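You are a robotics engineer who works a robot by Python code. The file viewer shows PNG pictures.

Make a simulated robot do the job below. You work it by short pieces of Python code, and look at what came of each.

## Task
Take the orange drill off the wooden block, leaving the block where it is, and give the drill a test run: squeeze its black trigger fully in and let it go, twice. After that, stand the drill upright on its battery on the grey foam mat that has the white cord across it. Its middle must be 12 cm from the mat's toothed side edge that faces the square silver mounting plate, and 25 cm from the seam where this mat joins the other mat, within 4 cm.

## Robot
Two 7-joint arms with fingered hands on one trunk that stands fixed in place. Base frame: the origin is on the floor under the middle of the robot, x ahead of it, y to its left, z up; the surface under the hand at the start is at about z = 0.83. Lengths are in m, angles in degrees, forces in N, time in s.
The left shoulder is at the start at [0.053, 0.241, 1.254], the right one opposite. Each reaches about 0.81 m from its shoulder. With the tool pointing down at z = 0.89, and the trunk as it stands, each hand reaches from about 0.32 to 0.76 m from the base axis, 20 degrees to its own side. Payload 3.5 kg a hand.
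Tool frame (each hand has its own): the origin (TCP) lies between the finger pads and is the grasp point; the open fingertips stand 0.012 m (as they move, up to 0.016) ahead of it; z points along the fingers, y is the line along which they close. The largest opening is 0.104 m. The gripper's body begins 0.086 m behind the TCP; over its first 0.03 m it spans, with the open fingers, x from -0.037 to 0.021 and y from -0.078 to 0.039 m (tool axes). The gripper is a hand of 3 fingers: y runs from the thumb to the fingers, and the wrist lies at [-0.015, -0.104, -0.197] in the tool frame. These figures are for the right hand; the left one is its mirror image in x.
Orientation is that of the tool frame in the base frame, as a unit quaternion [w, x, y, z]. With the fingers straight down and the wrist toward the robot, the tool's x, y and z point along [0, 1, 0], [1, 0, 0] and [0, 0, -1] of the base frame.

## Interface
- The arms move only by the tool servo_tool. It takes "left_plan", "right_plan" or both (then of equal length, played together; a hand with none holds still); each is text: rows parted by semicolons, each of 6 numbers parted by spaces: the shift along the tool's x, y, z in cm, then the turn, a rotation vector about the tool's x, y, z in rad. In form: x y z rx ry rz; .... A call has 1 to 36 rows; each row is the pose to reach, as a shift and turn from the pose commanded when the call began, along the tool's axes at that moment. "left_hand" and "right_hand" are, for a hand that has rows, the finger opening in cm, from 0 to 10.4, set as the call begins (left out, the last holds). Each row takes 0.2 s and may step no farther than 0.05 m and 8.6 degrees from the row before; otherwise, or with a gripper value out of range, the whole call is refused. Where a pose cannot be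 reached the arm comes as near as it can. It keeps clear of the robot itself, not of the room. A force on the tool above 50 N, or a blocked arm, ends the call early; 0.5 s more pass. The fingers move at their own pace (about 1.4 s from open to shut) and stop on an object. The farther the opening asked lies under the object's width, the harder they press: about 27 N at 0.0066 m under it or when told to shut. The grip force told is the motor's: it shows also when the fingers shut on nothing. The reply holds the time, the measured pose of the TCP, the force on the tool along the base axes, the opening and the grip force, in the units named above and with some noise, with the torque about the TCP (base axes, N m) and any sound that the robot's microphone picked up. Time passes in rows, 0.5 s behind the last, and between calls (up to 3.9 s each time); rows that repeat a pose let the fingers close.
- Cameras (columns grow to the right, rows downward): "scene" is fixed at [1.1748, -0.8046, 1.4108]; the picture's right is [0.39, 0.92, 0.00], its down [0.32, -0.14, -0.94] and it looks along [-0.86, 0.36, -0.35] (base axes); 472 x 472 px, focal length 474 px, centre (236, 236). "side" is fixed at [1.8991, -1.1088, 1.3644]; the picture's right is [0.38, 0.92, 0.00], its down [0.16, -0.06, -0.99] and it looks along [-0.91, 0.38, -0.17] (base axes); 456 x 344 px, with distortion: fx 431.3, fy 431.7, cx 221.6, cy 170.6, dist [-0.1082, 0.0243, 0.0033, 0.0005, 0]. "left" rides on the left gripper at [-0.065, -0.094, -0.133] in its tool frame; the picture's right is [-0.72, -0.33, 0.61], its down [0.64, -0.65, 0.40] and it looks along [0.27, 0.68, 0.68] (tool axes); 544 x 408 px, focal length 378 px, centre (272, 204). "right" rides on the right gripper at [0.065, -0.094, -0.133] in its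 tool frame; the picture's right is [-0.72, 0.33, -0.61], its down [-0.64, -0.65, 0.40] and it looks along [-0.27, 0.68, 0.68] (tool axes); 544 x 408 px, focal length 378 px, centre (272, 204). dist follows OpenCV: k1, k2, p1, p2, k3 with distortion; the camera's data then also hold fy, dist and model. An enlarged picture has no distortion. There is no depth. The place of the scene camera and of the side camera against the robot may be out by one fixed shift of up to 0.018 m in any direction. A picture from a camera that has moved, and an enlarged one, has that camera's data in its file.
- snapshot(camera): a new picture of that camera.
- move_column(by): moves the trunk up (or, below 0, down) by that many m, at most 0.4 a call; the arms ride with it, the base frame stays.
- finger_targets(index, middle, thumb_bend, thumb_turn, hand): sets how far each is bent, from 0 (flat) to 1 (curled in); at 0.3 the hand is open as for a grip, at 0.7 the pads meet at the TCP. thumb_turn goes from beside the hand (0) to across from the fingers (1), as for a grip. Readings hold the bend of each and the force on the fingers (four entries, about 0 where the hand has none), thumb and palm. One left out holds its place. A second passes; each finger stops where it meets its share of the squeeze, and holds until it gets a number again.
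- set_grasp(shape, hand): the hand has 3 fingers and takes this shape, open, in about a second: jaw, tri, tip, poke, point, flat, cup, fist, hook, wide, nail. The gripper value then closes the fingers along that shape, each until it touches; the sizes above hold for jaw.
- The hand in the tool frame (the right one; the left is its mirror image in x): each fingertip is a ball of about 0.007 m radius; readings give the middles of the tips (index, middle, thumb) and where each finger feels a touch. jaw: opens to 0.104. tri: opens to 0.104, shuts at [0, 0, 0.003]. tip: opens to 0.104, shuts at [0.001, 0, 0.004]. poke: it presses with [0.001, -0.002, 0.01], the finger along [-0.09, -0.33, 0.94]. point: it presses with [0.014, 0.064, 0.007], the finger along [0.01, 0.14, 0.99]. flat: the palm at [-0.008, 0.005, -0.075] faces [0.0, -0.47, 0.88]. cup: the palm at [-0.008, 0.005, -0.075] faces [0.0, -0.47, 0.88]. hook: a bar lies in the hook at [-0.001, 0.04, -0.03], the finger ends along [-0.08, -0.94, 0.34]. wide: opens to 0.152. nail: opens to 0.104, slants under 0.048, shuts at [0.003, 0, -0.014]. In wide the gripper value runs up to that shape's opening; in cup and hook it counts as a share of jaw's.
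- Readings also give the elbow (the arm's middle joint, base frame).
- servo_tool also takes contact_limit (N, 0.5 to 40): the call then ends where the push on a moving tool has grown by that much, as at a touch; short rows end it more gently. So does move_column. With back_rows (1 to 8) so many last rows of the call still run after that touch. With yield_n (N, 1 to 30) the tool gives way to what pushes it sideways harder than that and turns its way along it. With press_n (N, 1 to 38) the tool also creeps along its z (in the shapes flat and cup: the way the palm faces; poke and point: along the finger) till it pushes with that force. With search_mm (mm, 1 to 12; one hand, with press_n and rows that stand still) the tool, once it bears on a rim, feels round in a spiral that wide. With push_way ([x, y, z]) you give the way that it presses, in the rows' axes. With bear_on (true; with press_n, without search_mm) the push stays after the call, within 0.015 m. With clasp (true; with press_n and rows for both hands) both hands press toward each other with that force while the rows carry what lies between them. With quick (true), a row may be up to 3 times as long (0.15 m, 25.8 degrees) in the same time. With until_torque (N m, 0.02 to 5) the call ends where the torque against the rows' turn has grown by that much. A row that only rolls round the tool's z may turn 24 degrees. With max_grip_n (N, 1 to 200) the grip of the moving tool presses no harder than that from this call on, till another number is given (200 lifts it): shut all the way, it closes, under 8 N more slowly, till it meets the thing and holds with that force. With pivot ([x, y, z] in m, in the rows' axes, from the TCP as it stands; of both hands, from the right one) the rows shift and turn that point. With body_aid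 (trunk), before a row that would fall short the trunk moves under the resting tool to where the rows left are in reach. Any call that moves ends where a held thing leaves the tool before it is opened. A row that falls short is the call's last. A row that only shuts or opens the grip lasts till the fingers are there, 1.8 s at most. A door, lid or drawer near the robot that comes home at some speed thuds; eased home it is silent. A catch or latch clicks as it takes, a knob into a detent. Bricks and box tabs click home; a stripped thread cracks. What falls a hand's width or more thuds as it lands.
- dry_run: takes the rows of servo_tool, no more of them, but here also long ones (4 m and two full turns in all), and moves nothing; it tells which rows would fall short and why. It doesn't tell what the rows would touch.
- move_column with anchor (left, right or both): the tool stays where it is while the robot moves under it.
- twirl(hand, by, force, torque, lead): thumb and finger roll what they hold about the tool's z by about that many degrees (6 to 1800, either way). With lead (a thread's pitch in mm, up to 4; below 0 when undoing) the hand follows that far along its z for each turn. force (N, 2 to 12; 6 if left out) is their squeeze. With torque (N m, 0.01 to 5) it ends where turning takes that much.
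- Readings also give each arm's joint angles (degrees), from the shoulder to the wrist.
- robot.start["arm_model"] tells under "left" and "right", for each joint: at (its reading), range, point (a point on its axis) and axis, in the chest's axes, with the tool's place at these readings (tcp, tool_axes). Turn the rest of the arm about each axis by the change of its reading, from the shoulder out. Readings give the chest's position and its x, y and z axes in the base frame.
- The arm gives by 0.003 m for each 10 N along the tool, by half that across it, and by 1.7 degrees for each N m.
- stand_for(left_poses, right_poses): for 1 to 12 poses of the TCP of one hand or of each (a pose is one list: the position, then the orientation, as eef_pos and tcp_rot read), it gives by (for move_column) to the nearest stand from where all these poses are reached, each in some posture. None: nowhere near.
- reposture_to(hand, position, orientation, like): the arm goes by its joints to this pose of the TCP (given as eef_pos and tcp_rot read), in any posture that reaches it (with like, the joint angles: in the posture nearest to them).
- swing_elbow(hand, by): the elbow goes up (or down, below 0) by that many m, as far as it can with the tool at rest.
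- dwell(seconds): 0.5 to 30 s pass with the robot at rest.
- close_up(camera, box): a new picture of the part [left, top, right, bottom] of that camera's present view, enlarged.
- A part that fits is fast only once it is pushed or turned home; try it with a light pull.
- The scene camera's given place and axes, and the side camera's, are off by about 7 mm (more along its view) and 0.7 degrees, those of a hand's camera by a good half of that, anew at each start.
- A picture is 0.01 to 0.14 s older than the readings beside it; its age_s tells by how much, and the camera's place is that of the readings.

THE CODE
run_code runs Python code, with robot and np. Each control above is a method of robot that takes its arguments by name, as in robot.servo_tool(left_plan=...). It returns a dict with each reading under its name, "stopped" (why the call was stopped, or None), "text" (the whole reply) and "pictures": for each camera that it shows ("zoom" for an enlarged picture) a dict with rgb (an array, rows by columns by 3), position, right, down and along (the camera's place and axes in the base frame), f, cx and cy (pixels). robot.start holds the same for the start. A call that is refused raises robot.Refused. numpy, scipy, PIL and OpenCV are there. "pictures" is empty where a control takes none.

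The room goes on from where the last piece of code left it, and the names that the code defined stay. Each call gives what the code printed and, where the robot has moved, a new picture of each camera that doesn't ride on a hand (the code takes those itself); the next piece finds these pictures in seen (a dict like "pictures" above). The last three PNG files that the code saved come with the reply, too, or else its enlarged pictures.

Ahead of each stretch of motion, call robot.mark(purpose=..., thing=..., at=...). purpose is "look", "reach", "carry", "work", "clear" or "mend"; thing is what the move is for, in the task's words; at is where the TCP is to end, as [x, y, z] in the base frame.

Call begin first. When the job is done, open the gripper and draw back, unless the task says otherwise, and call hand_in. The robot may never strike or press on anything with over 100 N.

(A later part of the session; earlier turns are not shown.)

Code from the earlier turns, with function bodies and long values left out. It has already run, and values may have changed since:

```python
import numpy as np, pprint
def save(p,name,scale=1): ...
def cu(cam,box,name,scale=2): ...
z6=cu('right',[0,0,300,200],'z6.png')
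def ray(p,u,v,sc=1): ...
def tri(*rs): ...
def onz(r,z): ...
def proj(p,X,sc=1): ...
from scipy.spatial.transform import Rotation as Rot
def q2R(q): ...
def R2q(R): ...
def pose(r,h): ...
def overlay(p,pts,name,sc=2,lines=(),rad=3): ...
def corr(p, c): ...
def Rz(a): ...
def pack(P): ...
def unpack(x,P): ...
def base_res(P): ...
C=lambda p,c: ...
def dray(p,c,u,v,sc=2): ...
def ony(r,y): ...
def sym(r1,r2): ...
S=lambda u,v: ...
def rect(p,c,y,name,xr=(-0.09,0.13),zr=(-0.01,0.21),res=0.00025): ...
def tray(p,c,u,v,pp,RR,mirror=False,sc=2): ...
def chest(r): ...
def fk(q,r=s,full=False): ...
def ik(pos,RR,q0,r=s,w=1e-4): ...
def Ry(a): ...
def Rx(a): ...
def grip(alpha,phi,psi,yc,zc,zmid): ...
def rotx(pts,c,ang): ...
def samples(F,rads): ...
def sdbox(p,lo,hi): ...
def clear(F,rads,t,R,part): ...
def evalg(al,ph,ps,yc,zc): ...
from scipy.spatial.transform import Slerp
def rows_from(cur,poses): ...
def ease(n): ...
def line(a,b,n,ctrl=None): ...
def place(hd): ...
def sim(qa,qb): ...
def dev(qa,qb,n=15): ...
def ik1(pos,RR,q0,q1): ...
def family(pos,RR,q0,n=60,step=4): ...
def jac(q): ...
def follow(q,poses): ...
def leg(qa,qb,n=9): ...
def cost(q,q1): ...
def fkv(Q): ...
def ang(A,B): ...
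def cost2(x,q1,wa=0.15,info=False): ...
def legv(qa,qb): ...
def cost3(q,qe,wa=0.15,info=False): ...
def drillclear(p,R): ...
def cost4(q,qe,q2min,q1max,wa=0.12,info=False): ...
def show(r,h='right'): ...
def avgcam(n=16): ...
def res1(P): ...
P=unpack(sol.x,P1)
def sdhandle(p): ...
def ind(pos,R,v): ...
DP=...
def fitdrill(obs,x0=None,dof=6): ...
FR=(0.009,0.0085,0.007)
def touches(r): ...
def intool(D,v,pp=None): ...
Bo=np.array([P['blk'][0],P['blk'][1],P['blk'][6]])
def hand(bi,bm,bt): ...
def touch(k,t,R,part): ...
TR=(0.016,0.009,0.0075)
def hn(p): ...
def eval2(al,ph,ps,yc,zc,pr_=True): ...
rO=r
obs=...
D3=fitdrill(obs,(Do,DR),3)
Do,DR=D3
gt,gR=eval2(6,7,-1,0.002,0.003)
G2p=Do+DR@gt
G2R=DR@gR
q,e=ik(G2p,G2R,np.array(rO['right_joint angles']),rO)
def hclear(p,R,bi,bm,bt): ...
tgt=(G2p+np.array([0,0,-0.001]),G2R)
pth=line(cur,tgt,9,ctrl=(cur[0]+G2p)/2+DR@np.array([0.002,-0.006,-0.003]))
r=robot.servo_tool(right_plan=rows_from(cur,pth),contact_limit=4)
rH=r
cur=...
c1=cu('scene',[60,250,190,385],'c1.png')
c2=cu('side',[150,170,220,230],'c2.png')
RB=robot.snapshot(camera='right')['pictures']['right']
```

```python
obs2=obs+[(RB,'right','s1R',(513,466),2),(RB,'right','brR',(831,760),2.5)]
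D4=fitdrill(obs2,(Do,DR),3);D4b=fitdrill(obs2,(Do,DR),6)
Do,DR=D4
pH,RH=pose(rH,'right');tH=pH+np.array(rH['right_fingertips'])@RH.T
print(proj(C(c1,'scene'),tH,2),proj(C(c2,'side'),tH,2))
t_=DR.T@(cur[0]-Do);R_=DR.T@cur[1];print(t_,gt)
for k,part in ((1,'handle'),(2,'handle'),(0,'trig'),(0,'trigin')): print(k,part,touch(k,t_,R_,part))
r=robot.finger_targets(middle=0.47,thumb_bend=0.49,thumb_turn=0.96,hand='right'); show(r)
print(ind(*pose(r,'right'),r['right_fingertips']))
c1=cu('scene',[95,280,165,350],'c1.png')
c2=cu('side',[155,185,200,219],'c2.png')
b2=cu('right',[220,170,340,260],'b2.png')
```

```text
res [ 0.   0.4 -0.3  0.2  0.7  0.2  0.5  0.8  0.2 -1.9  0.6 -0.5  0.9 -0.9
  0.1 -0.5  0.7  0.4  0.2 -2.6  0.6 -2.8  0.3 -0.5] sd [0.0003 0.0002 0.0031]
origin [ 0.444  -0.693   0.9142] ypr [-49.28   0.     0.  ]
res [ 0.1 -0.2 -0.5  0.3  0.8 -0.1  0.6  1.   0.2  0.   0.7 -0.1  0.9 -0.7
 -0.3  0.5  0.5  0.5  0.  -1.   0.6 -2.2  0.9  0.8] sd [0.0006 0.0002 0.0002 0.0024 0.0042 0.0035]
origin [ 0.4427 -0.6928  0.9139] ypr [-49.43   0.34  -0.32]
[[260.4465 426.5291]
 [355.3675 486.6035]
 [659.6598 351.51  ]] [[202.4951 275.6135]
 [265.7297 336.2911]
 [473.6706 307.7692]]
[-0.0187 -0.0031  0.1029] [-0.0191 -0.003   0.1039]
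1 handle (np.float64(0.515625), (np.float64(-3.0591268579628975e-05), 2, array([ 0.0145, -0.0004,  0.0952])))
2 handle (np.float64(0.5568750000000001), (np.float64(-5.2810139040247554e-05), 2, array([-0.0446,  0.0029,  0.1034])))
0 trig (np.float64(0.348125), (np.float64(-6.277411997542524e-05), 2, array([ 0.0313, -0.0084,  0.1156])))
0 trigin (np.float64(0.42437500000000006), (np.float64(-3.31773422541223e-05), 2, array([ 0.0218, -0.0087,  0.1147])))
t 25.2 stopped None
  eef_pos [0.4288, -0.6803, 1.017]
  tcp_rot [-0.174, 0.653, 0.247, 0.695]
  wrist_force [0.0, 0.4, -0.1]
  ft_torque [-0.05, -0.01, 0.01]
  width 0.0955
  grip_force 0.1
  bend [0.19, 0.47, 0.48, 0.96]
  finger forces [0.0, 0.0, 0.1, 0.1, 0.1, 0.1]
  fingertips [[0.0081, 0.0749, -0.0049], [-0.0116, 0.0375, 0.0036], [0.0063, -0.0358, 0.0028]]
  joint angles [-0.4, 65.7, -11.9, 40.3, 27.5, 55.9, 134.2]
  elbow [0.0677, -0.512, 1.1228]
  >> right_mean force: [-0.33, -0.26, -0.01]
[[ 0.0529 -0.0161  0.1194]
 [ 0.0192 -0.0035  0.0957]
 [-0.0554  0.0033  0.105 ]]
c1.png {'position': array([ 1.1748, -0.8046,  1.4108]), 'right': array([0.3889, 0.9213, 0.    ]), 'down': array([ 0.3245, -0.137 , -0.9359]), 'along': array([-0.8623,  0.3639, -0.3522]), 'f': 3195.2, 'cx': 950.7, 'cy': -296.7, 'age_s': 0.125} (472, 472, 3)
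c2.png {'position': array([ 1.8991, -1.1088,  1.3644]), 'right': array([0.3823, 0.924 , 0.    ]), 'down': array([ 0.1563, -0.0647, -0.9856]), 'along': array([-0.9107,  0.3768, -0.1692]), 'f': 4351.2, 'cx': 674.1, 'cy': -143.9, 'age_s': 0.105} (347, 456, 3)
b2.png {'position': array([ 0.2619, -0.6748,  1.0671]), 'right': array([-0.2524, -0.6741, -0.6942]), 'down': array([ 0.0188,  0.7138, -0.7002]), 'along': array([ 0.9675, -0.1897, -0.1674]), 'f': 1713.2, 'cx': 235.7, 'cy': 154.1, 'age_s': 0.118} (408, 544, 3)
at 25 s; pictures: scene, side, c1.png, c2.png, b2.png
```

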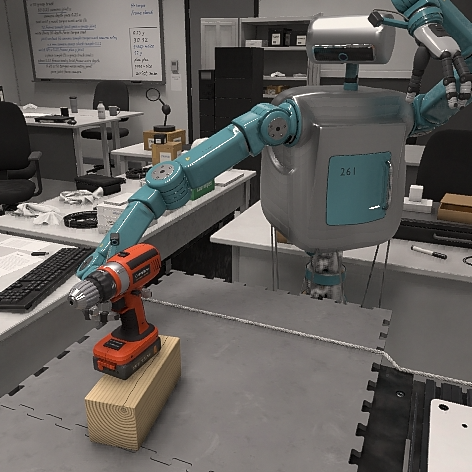

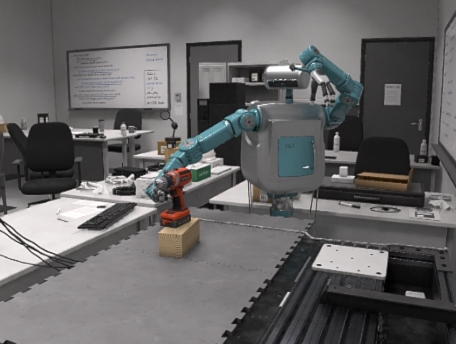

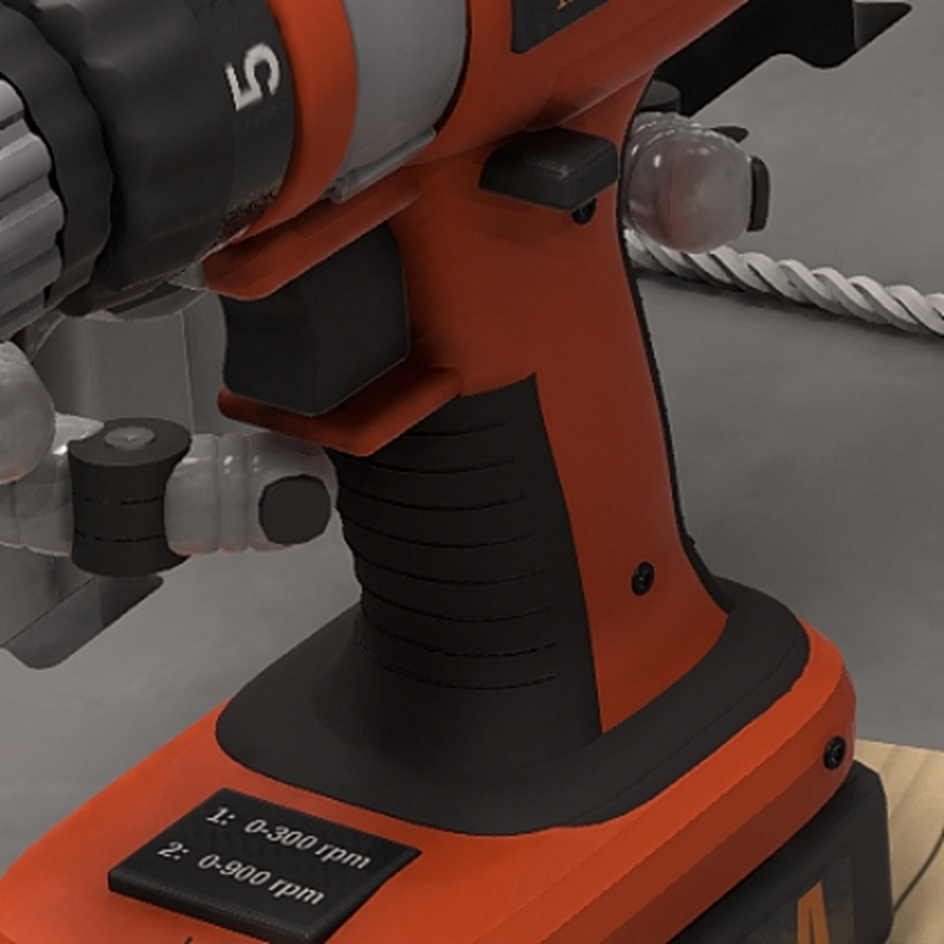

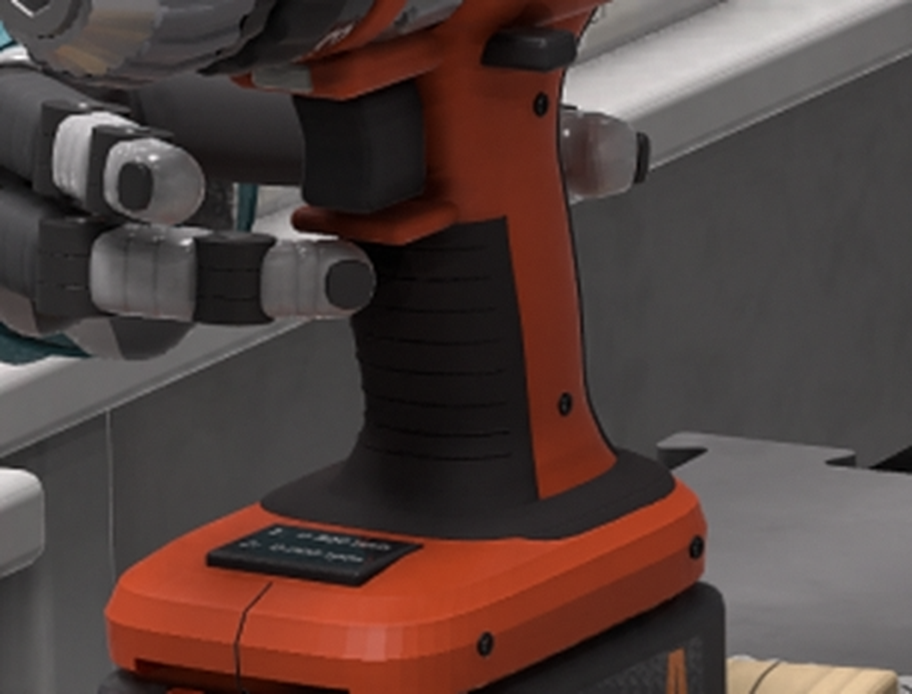

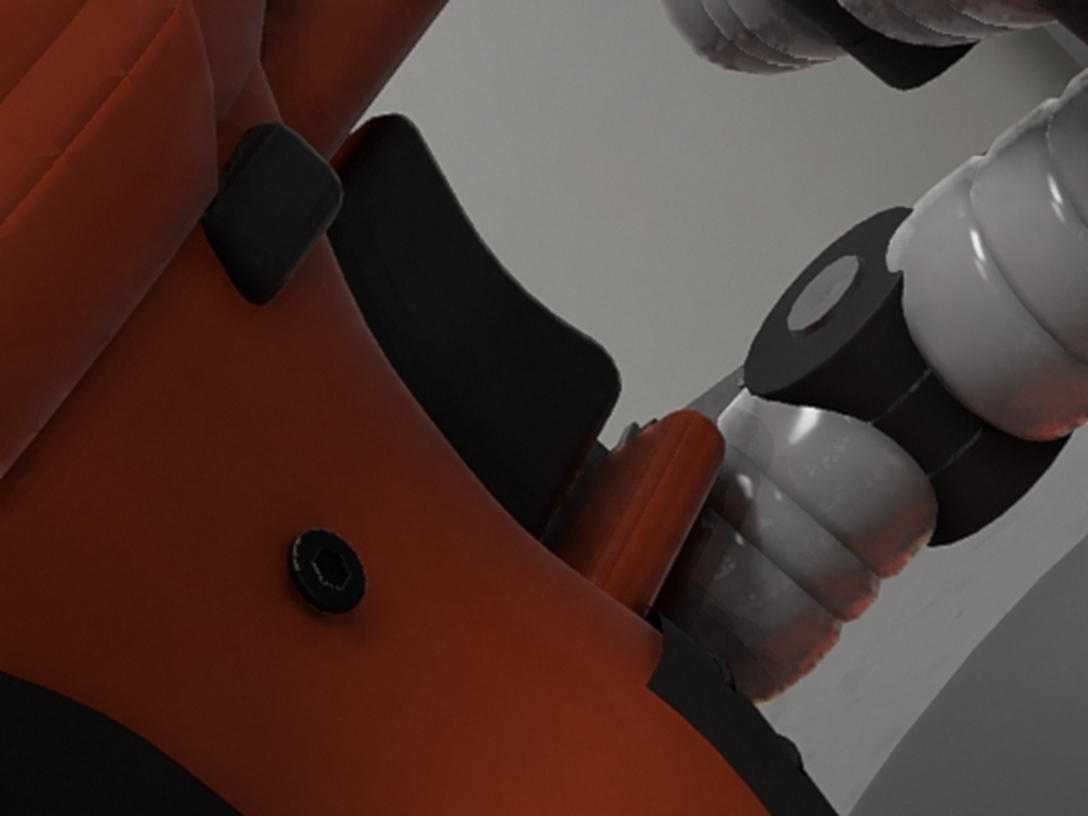

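```python
tgt=(cur[0]+0.0015*cur[1][:,2]+np.array([0,0,0.0012]),cur[1])
r=robot.servo_tool(right_plan=rows_from(cur,[tgt])); cur=tgt
print(r['right_finger forces'],r['right_eef_pos'],cur[0])
r=robot.finger_targets(middle=0.60,thumb_bend=0.65,hand='right'); show(r); rG=r
pG,RG=pose(r,'right')
print(ind(pG,RG,r['right_fingertips']))
for t in r.get('right_touch') or []:
    if t is not None: print('touch',ind(pG,RG,t))
c1=cu('scene',[60,250,190,385],'c1.png')
c2=cu('side',[150,170,220,230],'c2.png')
RB=robot.snapshot(camera='right')['pictures']['right']; save(RB,'RB.png',2)
```

```text
[0.0, 0.4, 0.0, 0.0, 0.0, 0.1] [0.4313, -0.6796, 1.0193] [ 0.4307 -0.6801  1.0184]
t 26.9 stopped None
  eef_pos [0.4309, -0.6794, 1.0191]
  tcp_rot [-0.174, 0.651, 0.249, 0.695]
  wrist_force [-2.0, 2.0, 0.1]
  ft_torque [-0.07, -0.04, -0.02]
  width 0.0794
  grip_force 14.3
  bend [0.19, 0.51, 0.66, 0.98]
  finger forces [0.1, 13.4, 0.0, 0.0, 15.3, 0.0]
  fingertips [[0.0081, 0.0749, -0.0049], [-0.0107, 0.0302, 0.0061], [0.0047, -0.0209, 0.0047]]
  joint angles [-0.9, 65.8, -11.4, 41.2, 27.9, 55.4, 133.7]
  elbow [0.0656, -0.513, 1.1257]
  >> right_mean force: [-0.99, 0.52, 0.37]
  >> right_touch: [-, [-0.0108, 0.026, 0.0064], [0.004, -0.0154, 0.0048]]
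[[ 0.0536 -0.0137  0.1218]
 [ 0.0128  0.0021  0.0981]
 [-0.0397  0.0057  0.1072]]
touch [0.0087 0.0028 0.0975]
touch [-0.0341  0.0052  0.1072]
c1.png {'position': array([ 1.1748, -0.8046,  1.4108]), 'right': array([0.3889, 0.9213, 0.    ]), 'down': array([ 0.3245, -0.137 , -0.9359]), 'along': array([-0.8623,  0.3639, -0.3522]), 'f': 1656.8, 'cx': 624.1, 'cy': -48.9, 'age_s': 0.114} (472, 472, 3)
c2.png {'position': array([ 1.8991, -1.1088,  1.3644]), 'right': array([0.3823, 0.924 , 0.    ]), 'down': array([ 0.1563, -0.0647, -0.9856]), 'along': array([-0.9107,  0.3768, -0.1692]), 'f': 2486.8, 'cx': 439.8, 'cy': 3.4, 'age_s': 0.127} (347, 456, 3)
at 27 s; pictures: scene, side, c1.png, c2.png, RB.png
```

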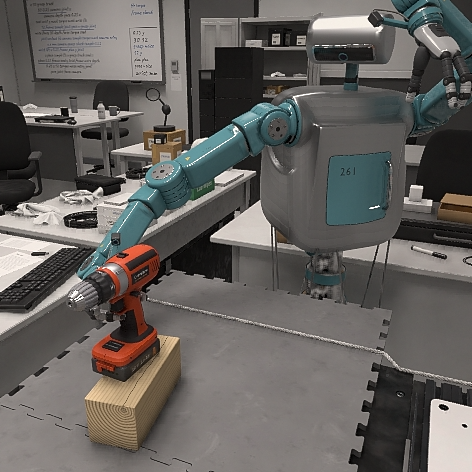

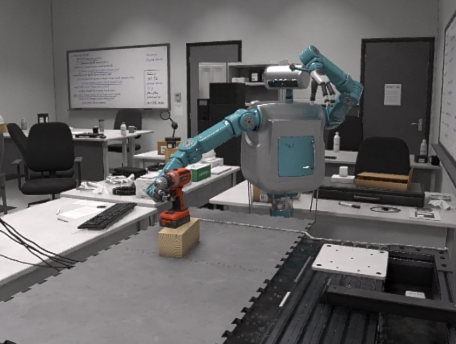

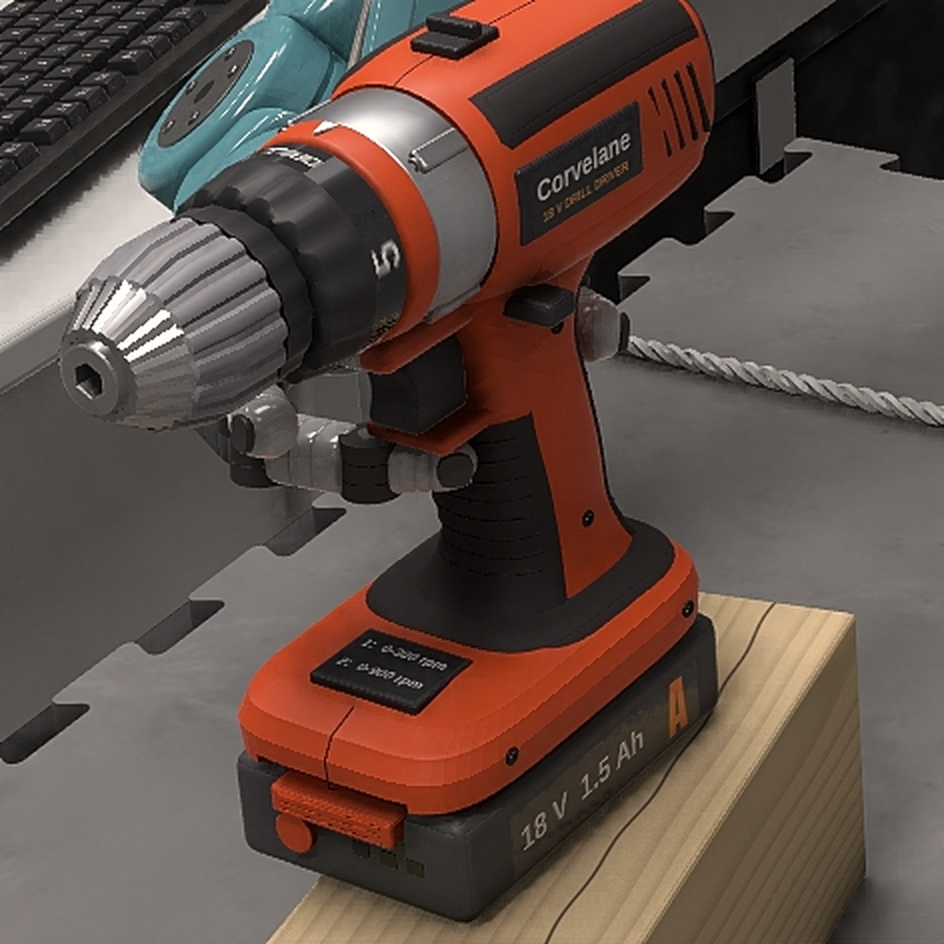

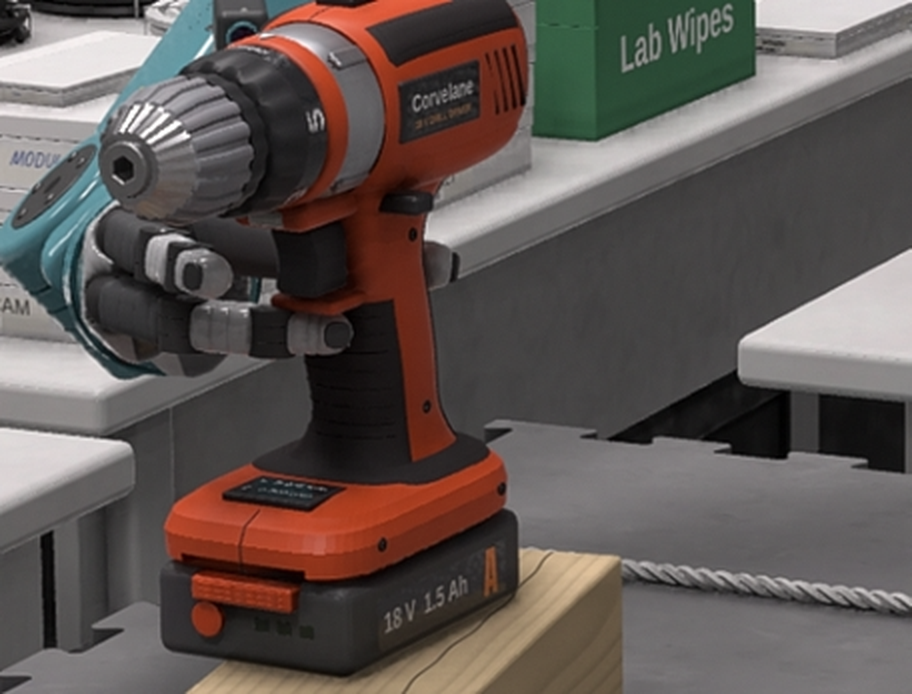

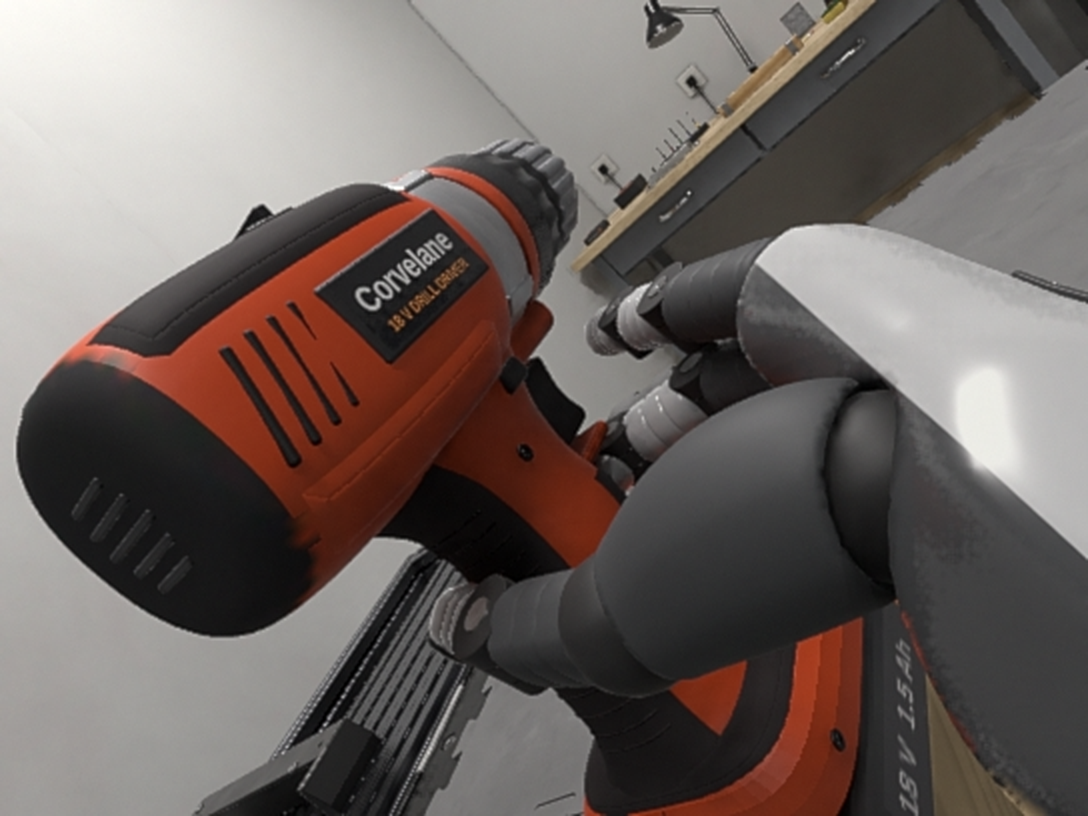

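```python
obs=[(c1,'scene','br',(688,608),1.5),(c1,'scene','bf',(512,756),1.5),(c1,'scene','s2',(587,519),2),(c1,'scene','lip',(443,454),3),(c1,'scene','chuck',(88,381),2),
(c2,'side','s1',(412,234),2),(c2,'side','s2',(426,407),2),(c2,'side','bf',(381,545),1.5),(c2,'side','br',(501,489),1.5),(c2,'side','chuck',(122,170),2),(RB,'right','s1R',(526,452),2),(RB,'right','brR',(838,740),2.5)]
D5=fitdrill(obs,(Do,DR),3);D5b=fitdrill(obs,(Do,DR),6)
Do,DR=D5
print(ind(pG,RG,r['right_fingertips']))
for t in r.get('right_touch') or []:
    if t is not None: print('touch',ind(pG,RG,t))
t_=DR.T@(pG-Do);R_=DR.T@RG
for k,part in ((0,'trig'),(0,'trigin')): b,c=touch(k,t_,R_,part);print(part,b,c,'tip',t_+R_@hand(b,0,0)[0][3],'lip',clear(hand(b,0,0)[0],FR,t_,R_,'lip')[0])
```

```text
res [ 0.4  1.4 -0.6  0.4  1.2 -0.   0.3  0.8  0.2 -2.7  1.4 -0.   1.2 -0.7
  0.4 -0.6  1.2 -0.1  0.3 -3.   1.9 -3.1  1.3 -1. ] sd [0.0003 0.0002 0.0031]
origin [ 0.4476 -0.6955  0.9142] ypr [-48.96   0.     0.  ]
res [ 0.4  0.3 -1.1  0.4  1.4 -0.7  0.5  1.   0.1  0.   1.7  0.2  1.3 -0.9
 -0.3  0.5  1.  -0.3  0.1 -0.9  1.2 -2.7  1.8  0.3] sd [0.0006 0.0002 0.0002 0.0024 0.0042 0.0035]
origin [ 0.4457 -0.6952  0.914 ] ypr [-49.24   0.53  -0.56]
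[[ 0.0493 -0.0151  0.1218]
 [ 0.0087  0.0009  0.0981]
 [-0.0438  0.0048  0.1072]]
touch [0.0046 0.0017 0.0975]
touch [-0.0383  0.0043  0.1072]
trig 0.31125 (np.float64(-7.194498676192391e-05), 2, array([ 0.031 , -0.0094,  0.118 ])) tip [ 0.0327 -0.0051  0.1178] lip 0.006879205810704122
trigin 0.3862500000000001 (np.float64(-5.679486347170276e-05), 2, array([ 0.0216, -0.0091,  0.1172])) tip [ 0.0236 -0.0017  0.1168] lip 0.0024805168781187976
at 27 s; pictures: none, as the robot has not moved
```

```python
r=robot.finger_targets(thumb_bend=0.69,hand='right'); print(r['right_finger forces'],r['right_bend'],r['right_fingertips'],r.get('right_touch'))
up=(cur[0]+np.array([0,0,0.022]),cur[1])
robot.mark(purpose='carry',thing='orange drill',at=[round(float(v),3) for v in up[0]])
r=robot.servo_tool(right_plan=rows_from(cur,line(cur,up,5))); show(r); rL=r
if r['stopped'] is None: cur=up
c1=cu('scene',[60,240,190,375],'c1.png')
c2=cu('side',[150,165,220,230],'c2.png')
RB=robot.snapshot(camera='right')['pictures']['right']; save(RB,'RB.png',2)
```

```text
[0.0, 17.2, 0.0, 0.1, 19.5, 0.0] [0.19, 0.49, 0.7, 1.0] [[0.0081, 0.0749, -0.0049], [-0.0117, 0.0332, 0.0064], [0.0042, -0.0182, 0.0063]] [None, [-0.0108, 0.0293, 0.0061], [0.0032, -0.0133, 0.0058]]
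t 29.9 stopped None
  eef_pos [0.4313, -0.68, 1.0406]
  tcp_rot [-0.175, 0.652, 0.248, 0.695]
  wrist_force [0.0, 0.0, -8.6]
  ft_torque [0.2, 0.19, -0.01]
  width 0.0758
  grip_force 19.1
  bend [0.19, 0.47, 0.72, 1.0]
  finger forces [0.0, 19.7, 0.0, 0.0, 17.7, 0.0]
  fingertips [[0.0081, 0.0749, -0.0049], [-0.0146, 0.0343, 0.0067], [0.0005, -0.0165, 0.0059]]
  joint angles [-10.5, 69.8, -5.4, 48.9, 33.3, 52.0, 131.9]
  elbow [0.0518, -0.5212, 1.1443]
  >> right_touch: [-, [-0.013, 0.031, 0.0057], [0.0003, -0.0109, 0.0051]]
  >> right joints allow a turn about the tool's z of: [30.0, -20.0]
c1.png {'position': array([ 1.1748, -0.8046,  1.4108]), 'right': array([0.3889, 0.9213, 0.    ]), 'down': array([ 0.3245, -0.137 , -0.9359]), 'along': array([-0.8623,  0.3639, -0.3522]), 'f': 1656.8, 'cx': 624.1, 'cy': -14.0, 'age_s': 0.106} (472, 472, 3)
c2.png {'position': array([ 1.8991, -1.1088,  1.3644]), 'right': array([0.3823, 0.924 , 0.    ]), 'down': array([ 0.1563, -0.0647, -0.9856]), 'along': array([-0.9107,  0.3768, -0.1692]), 'f': 2295.6, 'cx': 423.5, 'cy': 29.8, 'age_s': 0.119} (347, 456, 3)
at 30 s; pictures: scene, side, c1.png, c2.png, RB.png
```

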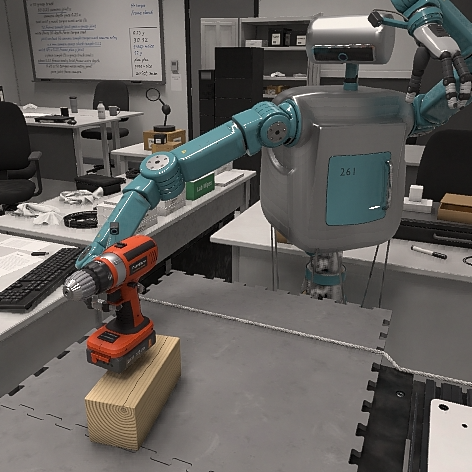

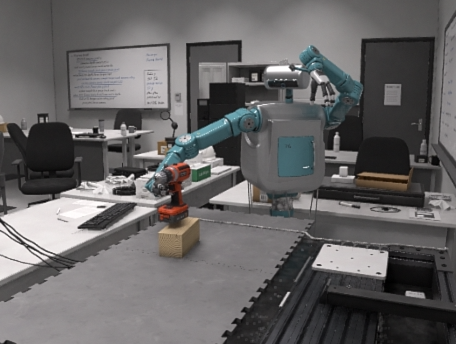

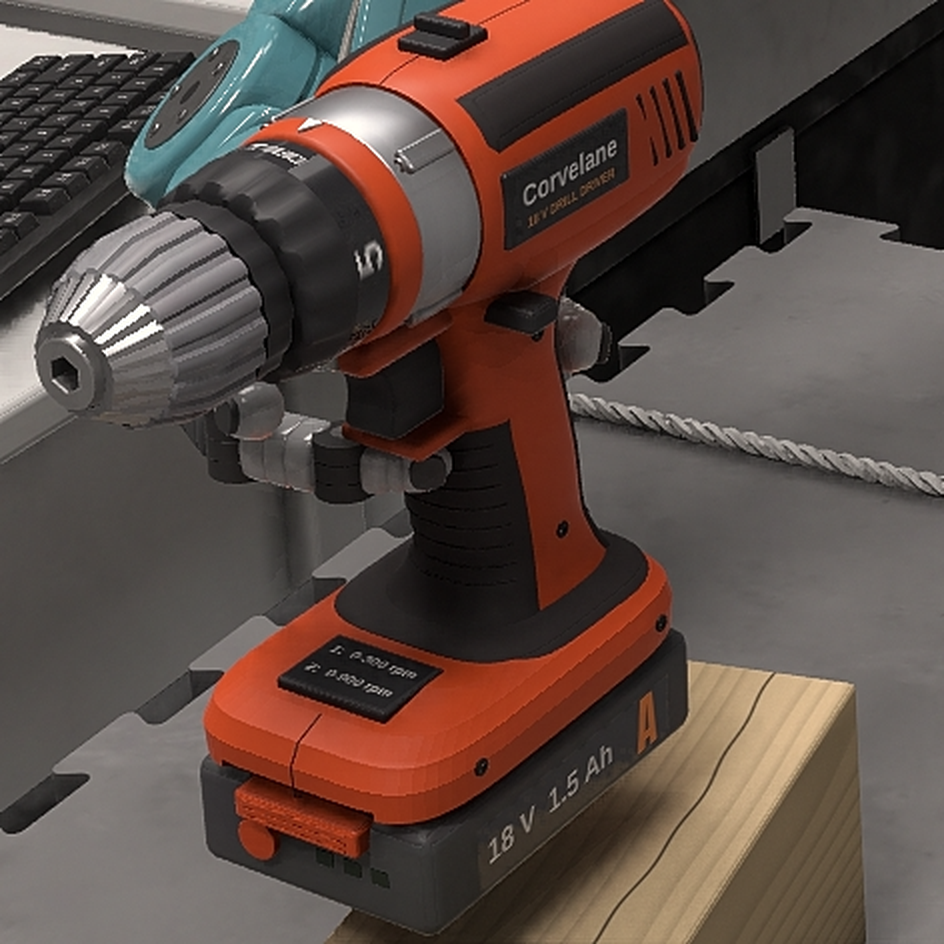

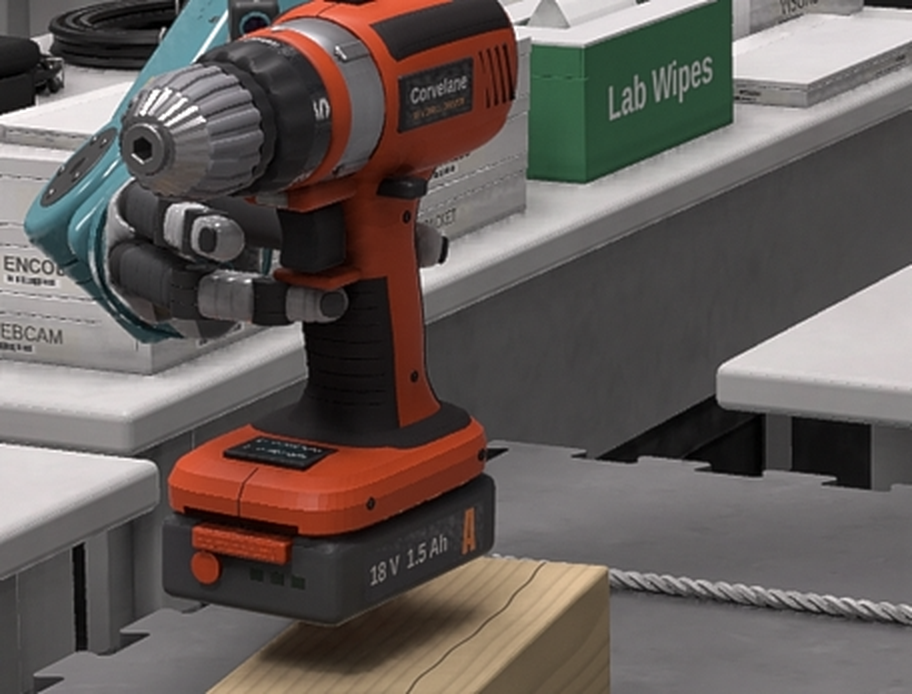

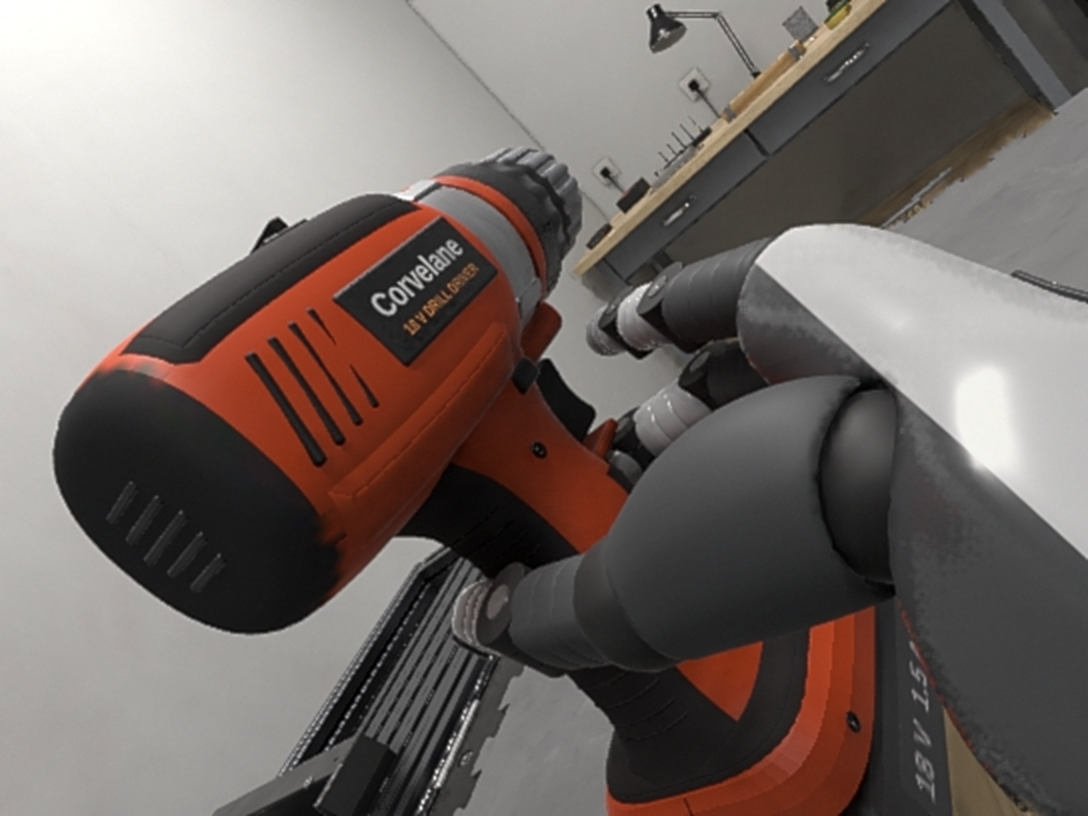

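```python
obs=[(c1,'scene','br',(661,623),1.5),(c1,'scene','bf',(482,767),1.5),(c1,'scene','s2',(562,529),2),(c1,'scene','lip',(417,459),3),(c1,'scene','chuck',(65,374),2),
(c2,'side','s1',(406,217),2),(c2,'side','s2',(414,377),2),(c2,'side','bf',(370,504),1.5),(c2,'side','br',(482,455),1.5),(c2,'side','chuck',(142,150),2),(RB,'right','s1R',(539,450),2),(RB,'right','brR',(853,721),2.5)]
D6=fitdrill(obs,(Do+[0,0,0.018],DR),6)
pL,RL=pose(rL,'right')
ht=D6[1].T@(cur[0]-D6[0]);hR=D6[1].T@cur[1]; print('tool in drill',ht,'wrist',ht+hR@[-0.015,-0.104,-0.197])
print('tips',(pL+np.array(rL['right_fingertips'])@RL.T-D6[0])@D6[1])
for k,part in ((0,'trig'),(0,'trigin')): b,c=touch(k,ht,hR,part);print(part,b,c,'tip',ht+hR@hand(b,0,0)[0][3],'lip',clear(hand(b,0,0)[0],FR,ht,hR,'lip')[0],'ulip',clear(hand(b-0.05,0,0)[0],FR,ht,hR,'ulip')[0])
z0=P['blk'][6]; th=P['teeth'][2]
e1=np.array([np.cos(th),np.sin(th),0]); e2=np.array([np.sin(th),-np.cos(th),0])
z6c=C(z6,'right')
se=np.array([onz(ray(z6c,*uv,2),z0) for uv in [(866,223),(887,287),(867,282),(882,326),(899,329),(915,377),(895,373),(909,418),(945,472),(925,467),(975,570),(956,567)]])
ed=np.array([onz(ray(z6c,*uv,2),z0) for uv in [(176,20),(263,45),(335,67),(412,89),(473,107),(541,126),(594,143),(655,160),(701,174),(756,189),(799,202),(866,223),(183,46),(341,91),(479,130),(600,164),(709,195),(805,221)]])
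s_mid=((se@e1).max()+(se@e1).min())/2; e_mid=((ed@e2)[:12].mean()+(ed@e2)[12:].mean())/2
TG=e1*(s_mid-0.25)+e2*(e_mid+0.12)+[0,0,z0]; print('target',TG)
def place(hd,h=0):
    Rd=Rz(np.radians(hd)); o=TG-Rd@np.array([0.008,0,0])+[0,0,h]; return o+Rd@ht,Rd@hR
def bez(a,b,c1_,c2_,n):
    sl=Slerp([0,1],Rot.from_matrix([a[1],b[1]]));o=[]
    for u in np.arange(1,n+1)/n:
        t=min(1.0,0.25*u+0.75*(3*u*u-2*u**3))
        o.append(((1-t)**3*a[0]+3*t*(1-t)**2*c1_+3*t*t*(1-t)*c2_+t**3*b[0],sl(t).as_matrix()))
    return o
HOV=place(-65,0.035)
carry=bez(cur,HOV,cur[0]+[0.02,0.08,0.03],HOV[0]+[0,-0.03,0.08],24)
bat=np.array([[x,y,0] for x in (-.055,0,.055) for y in (-.038,0,.038)])
for (p,R),q in list(zip(carry,follow(rL['right_joint angles'],carry)))[1::2]:
    w=p+((bat-ht)@hR)@R.T; wb=(w-Bo)@Rz(P['blk'][2])
    print(p.round(3),'blk clear %.3f'%sdbox(wb,[-0.1,-0.042,0],[0.1,0.042,0.084]).min(),q.round(0))
print(robot.dry_run(right_plan=rows_from(cur,carry+line(HOV,place(-65,-0.005),2)+[(place(-65)[0]-0.08*place(-65)[1][:,2],HOV[1])]))['text'])
```

```text
res [ 1.  -0.1 -1.1  0.1  1.7 -0.3  1.5  1.2  0.2 -0.1  1.7  0.3  1.3 -0.4
 -0.5  0.7  0.5  0.3 -0.3 -0.9  1.2 -3.6  1.8  0.2] sd [0.0006 0.0002 0.0002 0.0025 0.0042 0.0036]
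origin [ 0.4464 -0.7021  0.9334] ypr [-49.13   0.17  -2.4 ]
tool in drill [-0.0272 -0.002   0.1069] wrist [-0.1478 -0.1853  0.0656]
tips [[ 0.0455 -0.015   0.1234]
 [ 0.0094  0.0022  0.0971]
 [-0.0427  0.0062  0.1061]]
trig 0.285625 (np.float64(-6.657609277087306e-05), 2, array([ 0.0308, -0.0098,  0.1205])) tip [ 0.032  -0.007   0.1205] lip 0.008493258748786384 ulip 0.0018507556473984664
trigin 0.353125 (np.float64(-2.763733241826702e-05), 2, array([ 0.0216, -0.0091,  0.1194])) tip [ 0.0234 -0.0033  0.1193] lip 0.004678497315176143 ulip 0.00407720147241012
target [ 0.5305 -0.3916  0.8306]
[ 0.433 -0.671  1.043] blk clear 0.020 [-16.  70.  -1.  54.  36.  50. 129.]
[ 0.438 -0.653  1.048] blk clear 0.025 [-24.  70.   7.  63.  41.  44. 122.]
[ 0.445 -0.626  1.052] blk clear 0.029 [-30.  66.  15.  74.  44.  37. 115.]
[ 0.455 -0.59   1.054] blk clear 0.032 [-30.  60.  20.  84.  46.  27. 105.]
[ 0.467 -0.547  1.053] blk clear 0.033 [-25.  51.  22.  94.  47.  17.  94.]
[ 0.48  -0.502  1.048] blk clear 0.056 [-18.  38.  22. 102.  45.   6.  84.]
[ 0.492 -0.458  1.038] blk clear 0.092 [-12.  25.  22. 106.  39.  -1.  76.]
[ 0.502 -0.42   1.025] blk clear 0.125 [ -8.  15.  20. 108.  34.  -3.  71.]
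[ 0.508 -0.392  1.01 ] blk clear 0.150 [ -6.   8.  19. 107.  30.  -1.  68.]
[ 0.512 -0.374  0.994] blk clear 0.166 [ -5.   4.  17. 105.  28.   2.  66.]
[ 0.514 -0.364  0.981] blk clear 0.174 [ -5.   2.  16. 103.  27.   4.  64.]
[ 0.514 -0.36   0.972] blk clear 0.177 [ -5.   1.  16. 101.  26.   6.  64.]
every row is in reach
right fingertips at the last pose, as now bent (base frame): [[0.457, -0.457, 0.948], [0.458, -0.419, 0.923], [0.439, -0.37, 0.931]]
at 30 s; pictures: scene, side
```

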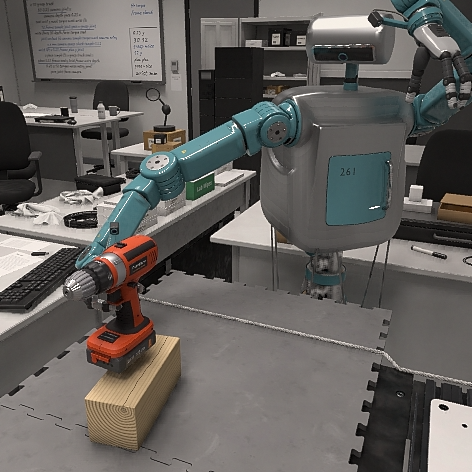

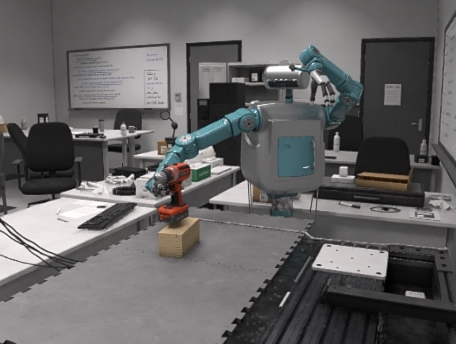

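```python
HD=-56
HOV=place(HD,0.035)
carry=bez(cur,HOV,cur[0]+[0.02,0.08,0.03],HOV[0]+[0,-0.03,0.08],24)
d=robot.dry_run(right_plan=rows_from(cur,carry+line(HOV,place(HD,-0.005),2)+[(place(HD)[0]-0.08*place(HD)[1][:,2],HOV[1])]))['text'];print(d)
assert 'every row' in d
robot.mark(purpose='carry',thing='orange drill',at=[round(float(v),3) for v in HOV[0]])
r=robot.servo_tool(right_plan=rows_from(cur,carry)); show(r); rC=r
if r['stopped'] is None: cur=HOV
Dn=(cur[0]-cur[1]@hR.T@ht,cur[1]@hR.T)
def zoomon(cam,X,w,name):
    p=robot.snapshot(camera=cam)['pictures'][cam]; u,v=proj(p,X); h=w if cam=='scene' else w*0.76
    return cu(cam,[int(u-w/2),int(v-h/2),int(u+w/2),int(v+h/2)],name)
c1=zoomon('scene',Dn[0]+[0,0,0.09],140,'c1.png')
c2=zoomon('side',Dn[0]+[0,0,0.08],100,'c2.png')
RB=robot.snapshot(camera='right')['pictures']['right']; save(RB,'RB.png',2)
for p,c in ((c1,'scene'),(c2,'side'),(RB,'right')):
    print(c,{k:proj(C(p,c),Dn[0]+Dn[1]@v,2).round(0).tolist() for k,v in DP.items() if k.endswith('R')==(c=='right')})
```

```text
every row is in reach
right fingertips at the last pose, as now bent (base frame): [[0.468, -0.468, 0.948], [0.463, -0.43, 0.923], [0.437, -0.384, 0.931]]
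t 35.1 stopped None
  eef_pos [0.5095, -0.3623, 0.9732]
  tcp_rot [-0.137, 0.65, 0.203, 0.719]
  wrist_force [0.3, 0.0, -7.6]
  ft_torque [0.27, 0.19, -0.01]
  width 0.0757
  grip_force 18.9
  bend [0.19, 0.47, 0.72, 1.0]
  finger forces [0.0, 19.8, 0.1, 0.0, 17.5, 0.0]
  fingertips [[0.0081, 0.0749, -0.0049], [-0.0146, 0.0343, 0.0067], [0.0011, -0.0156, 0.0054]]
  joint angles [-8.1, 15.5, 9.4, 99.5, 32.0, 9.1, 72.2]
  elbow [0.0147, -0.3299, 0.9651]
  >> right_touch: [-, [-0.0133, 0.031, 0.0064], [0.0, -0.0108, 0.0052]]
  >> right joints allow a turn about the tool's z of: [170.0, -360.0]
c1.png {'position': array([ 1.1748, -0.8046,  1.4108]), 'right': array([0.3889, 0.9213, 0.    ]), 'down': array([ 0.3245, -0.137 , -0.9359]), 'along': array([-0.8623,  0.3639, -0.3522]), 'f': 1597.6, 'cx': -6.7, 'cy': -50.6, 'age_s': 0.106} (472, 472, 3)
c2.png {'position': array([ 1.8991, -1.1088,  1.3644]), 'right': array([0.3823, 0.924 , 0.    ]), 'down': array([ 0.1563, -0.0647, -0.9856]), 'along': array([-0.9107,  0.3768, -0.1692]), 'f': 1954.9, 'cx': 52.5, 'cy': -10.6, 'age_s': 0.119} (347, 456, 3)
scene {'s1': [561.0, 401.0], 's2': [557.0, 573.0], 'bf': [526.0, 787.0], 'br': [633.0, 660.0], 'chuck': [281.0, 438.0], 'trg': [456.0, 494.0], 'lip': [477.0, 514.0]}
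side {'s1': [537.0, 252.0], 's2': [542.0, 383.0], 'bf': [515.0, 490.0], 'br': [596.0, 448.0], 'chuck': [341.0, 201.0], 'trg': [465.0, 298.0], 'lip': [480.0, 313.0]}
right {'s1R': [545.0, 440.0], 's2R': [712.0, 618.0], 'bfR': [868.0, 503.0], 'brR': [861.0, 718.0], 'trgR': [604.0, 404.0], 'lipR': [628.0, 416.0]}
at 35 s; pictures: scene, side, c1.png, c2.png, RB.png
```

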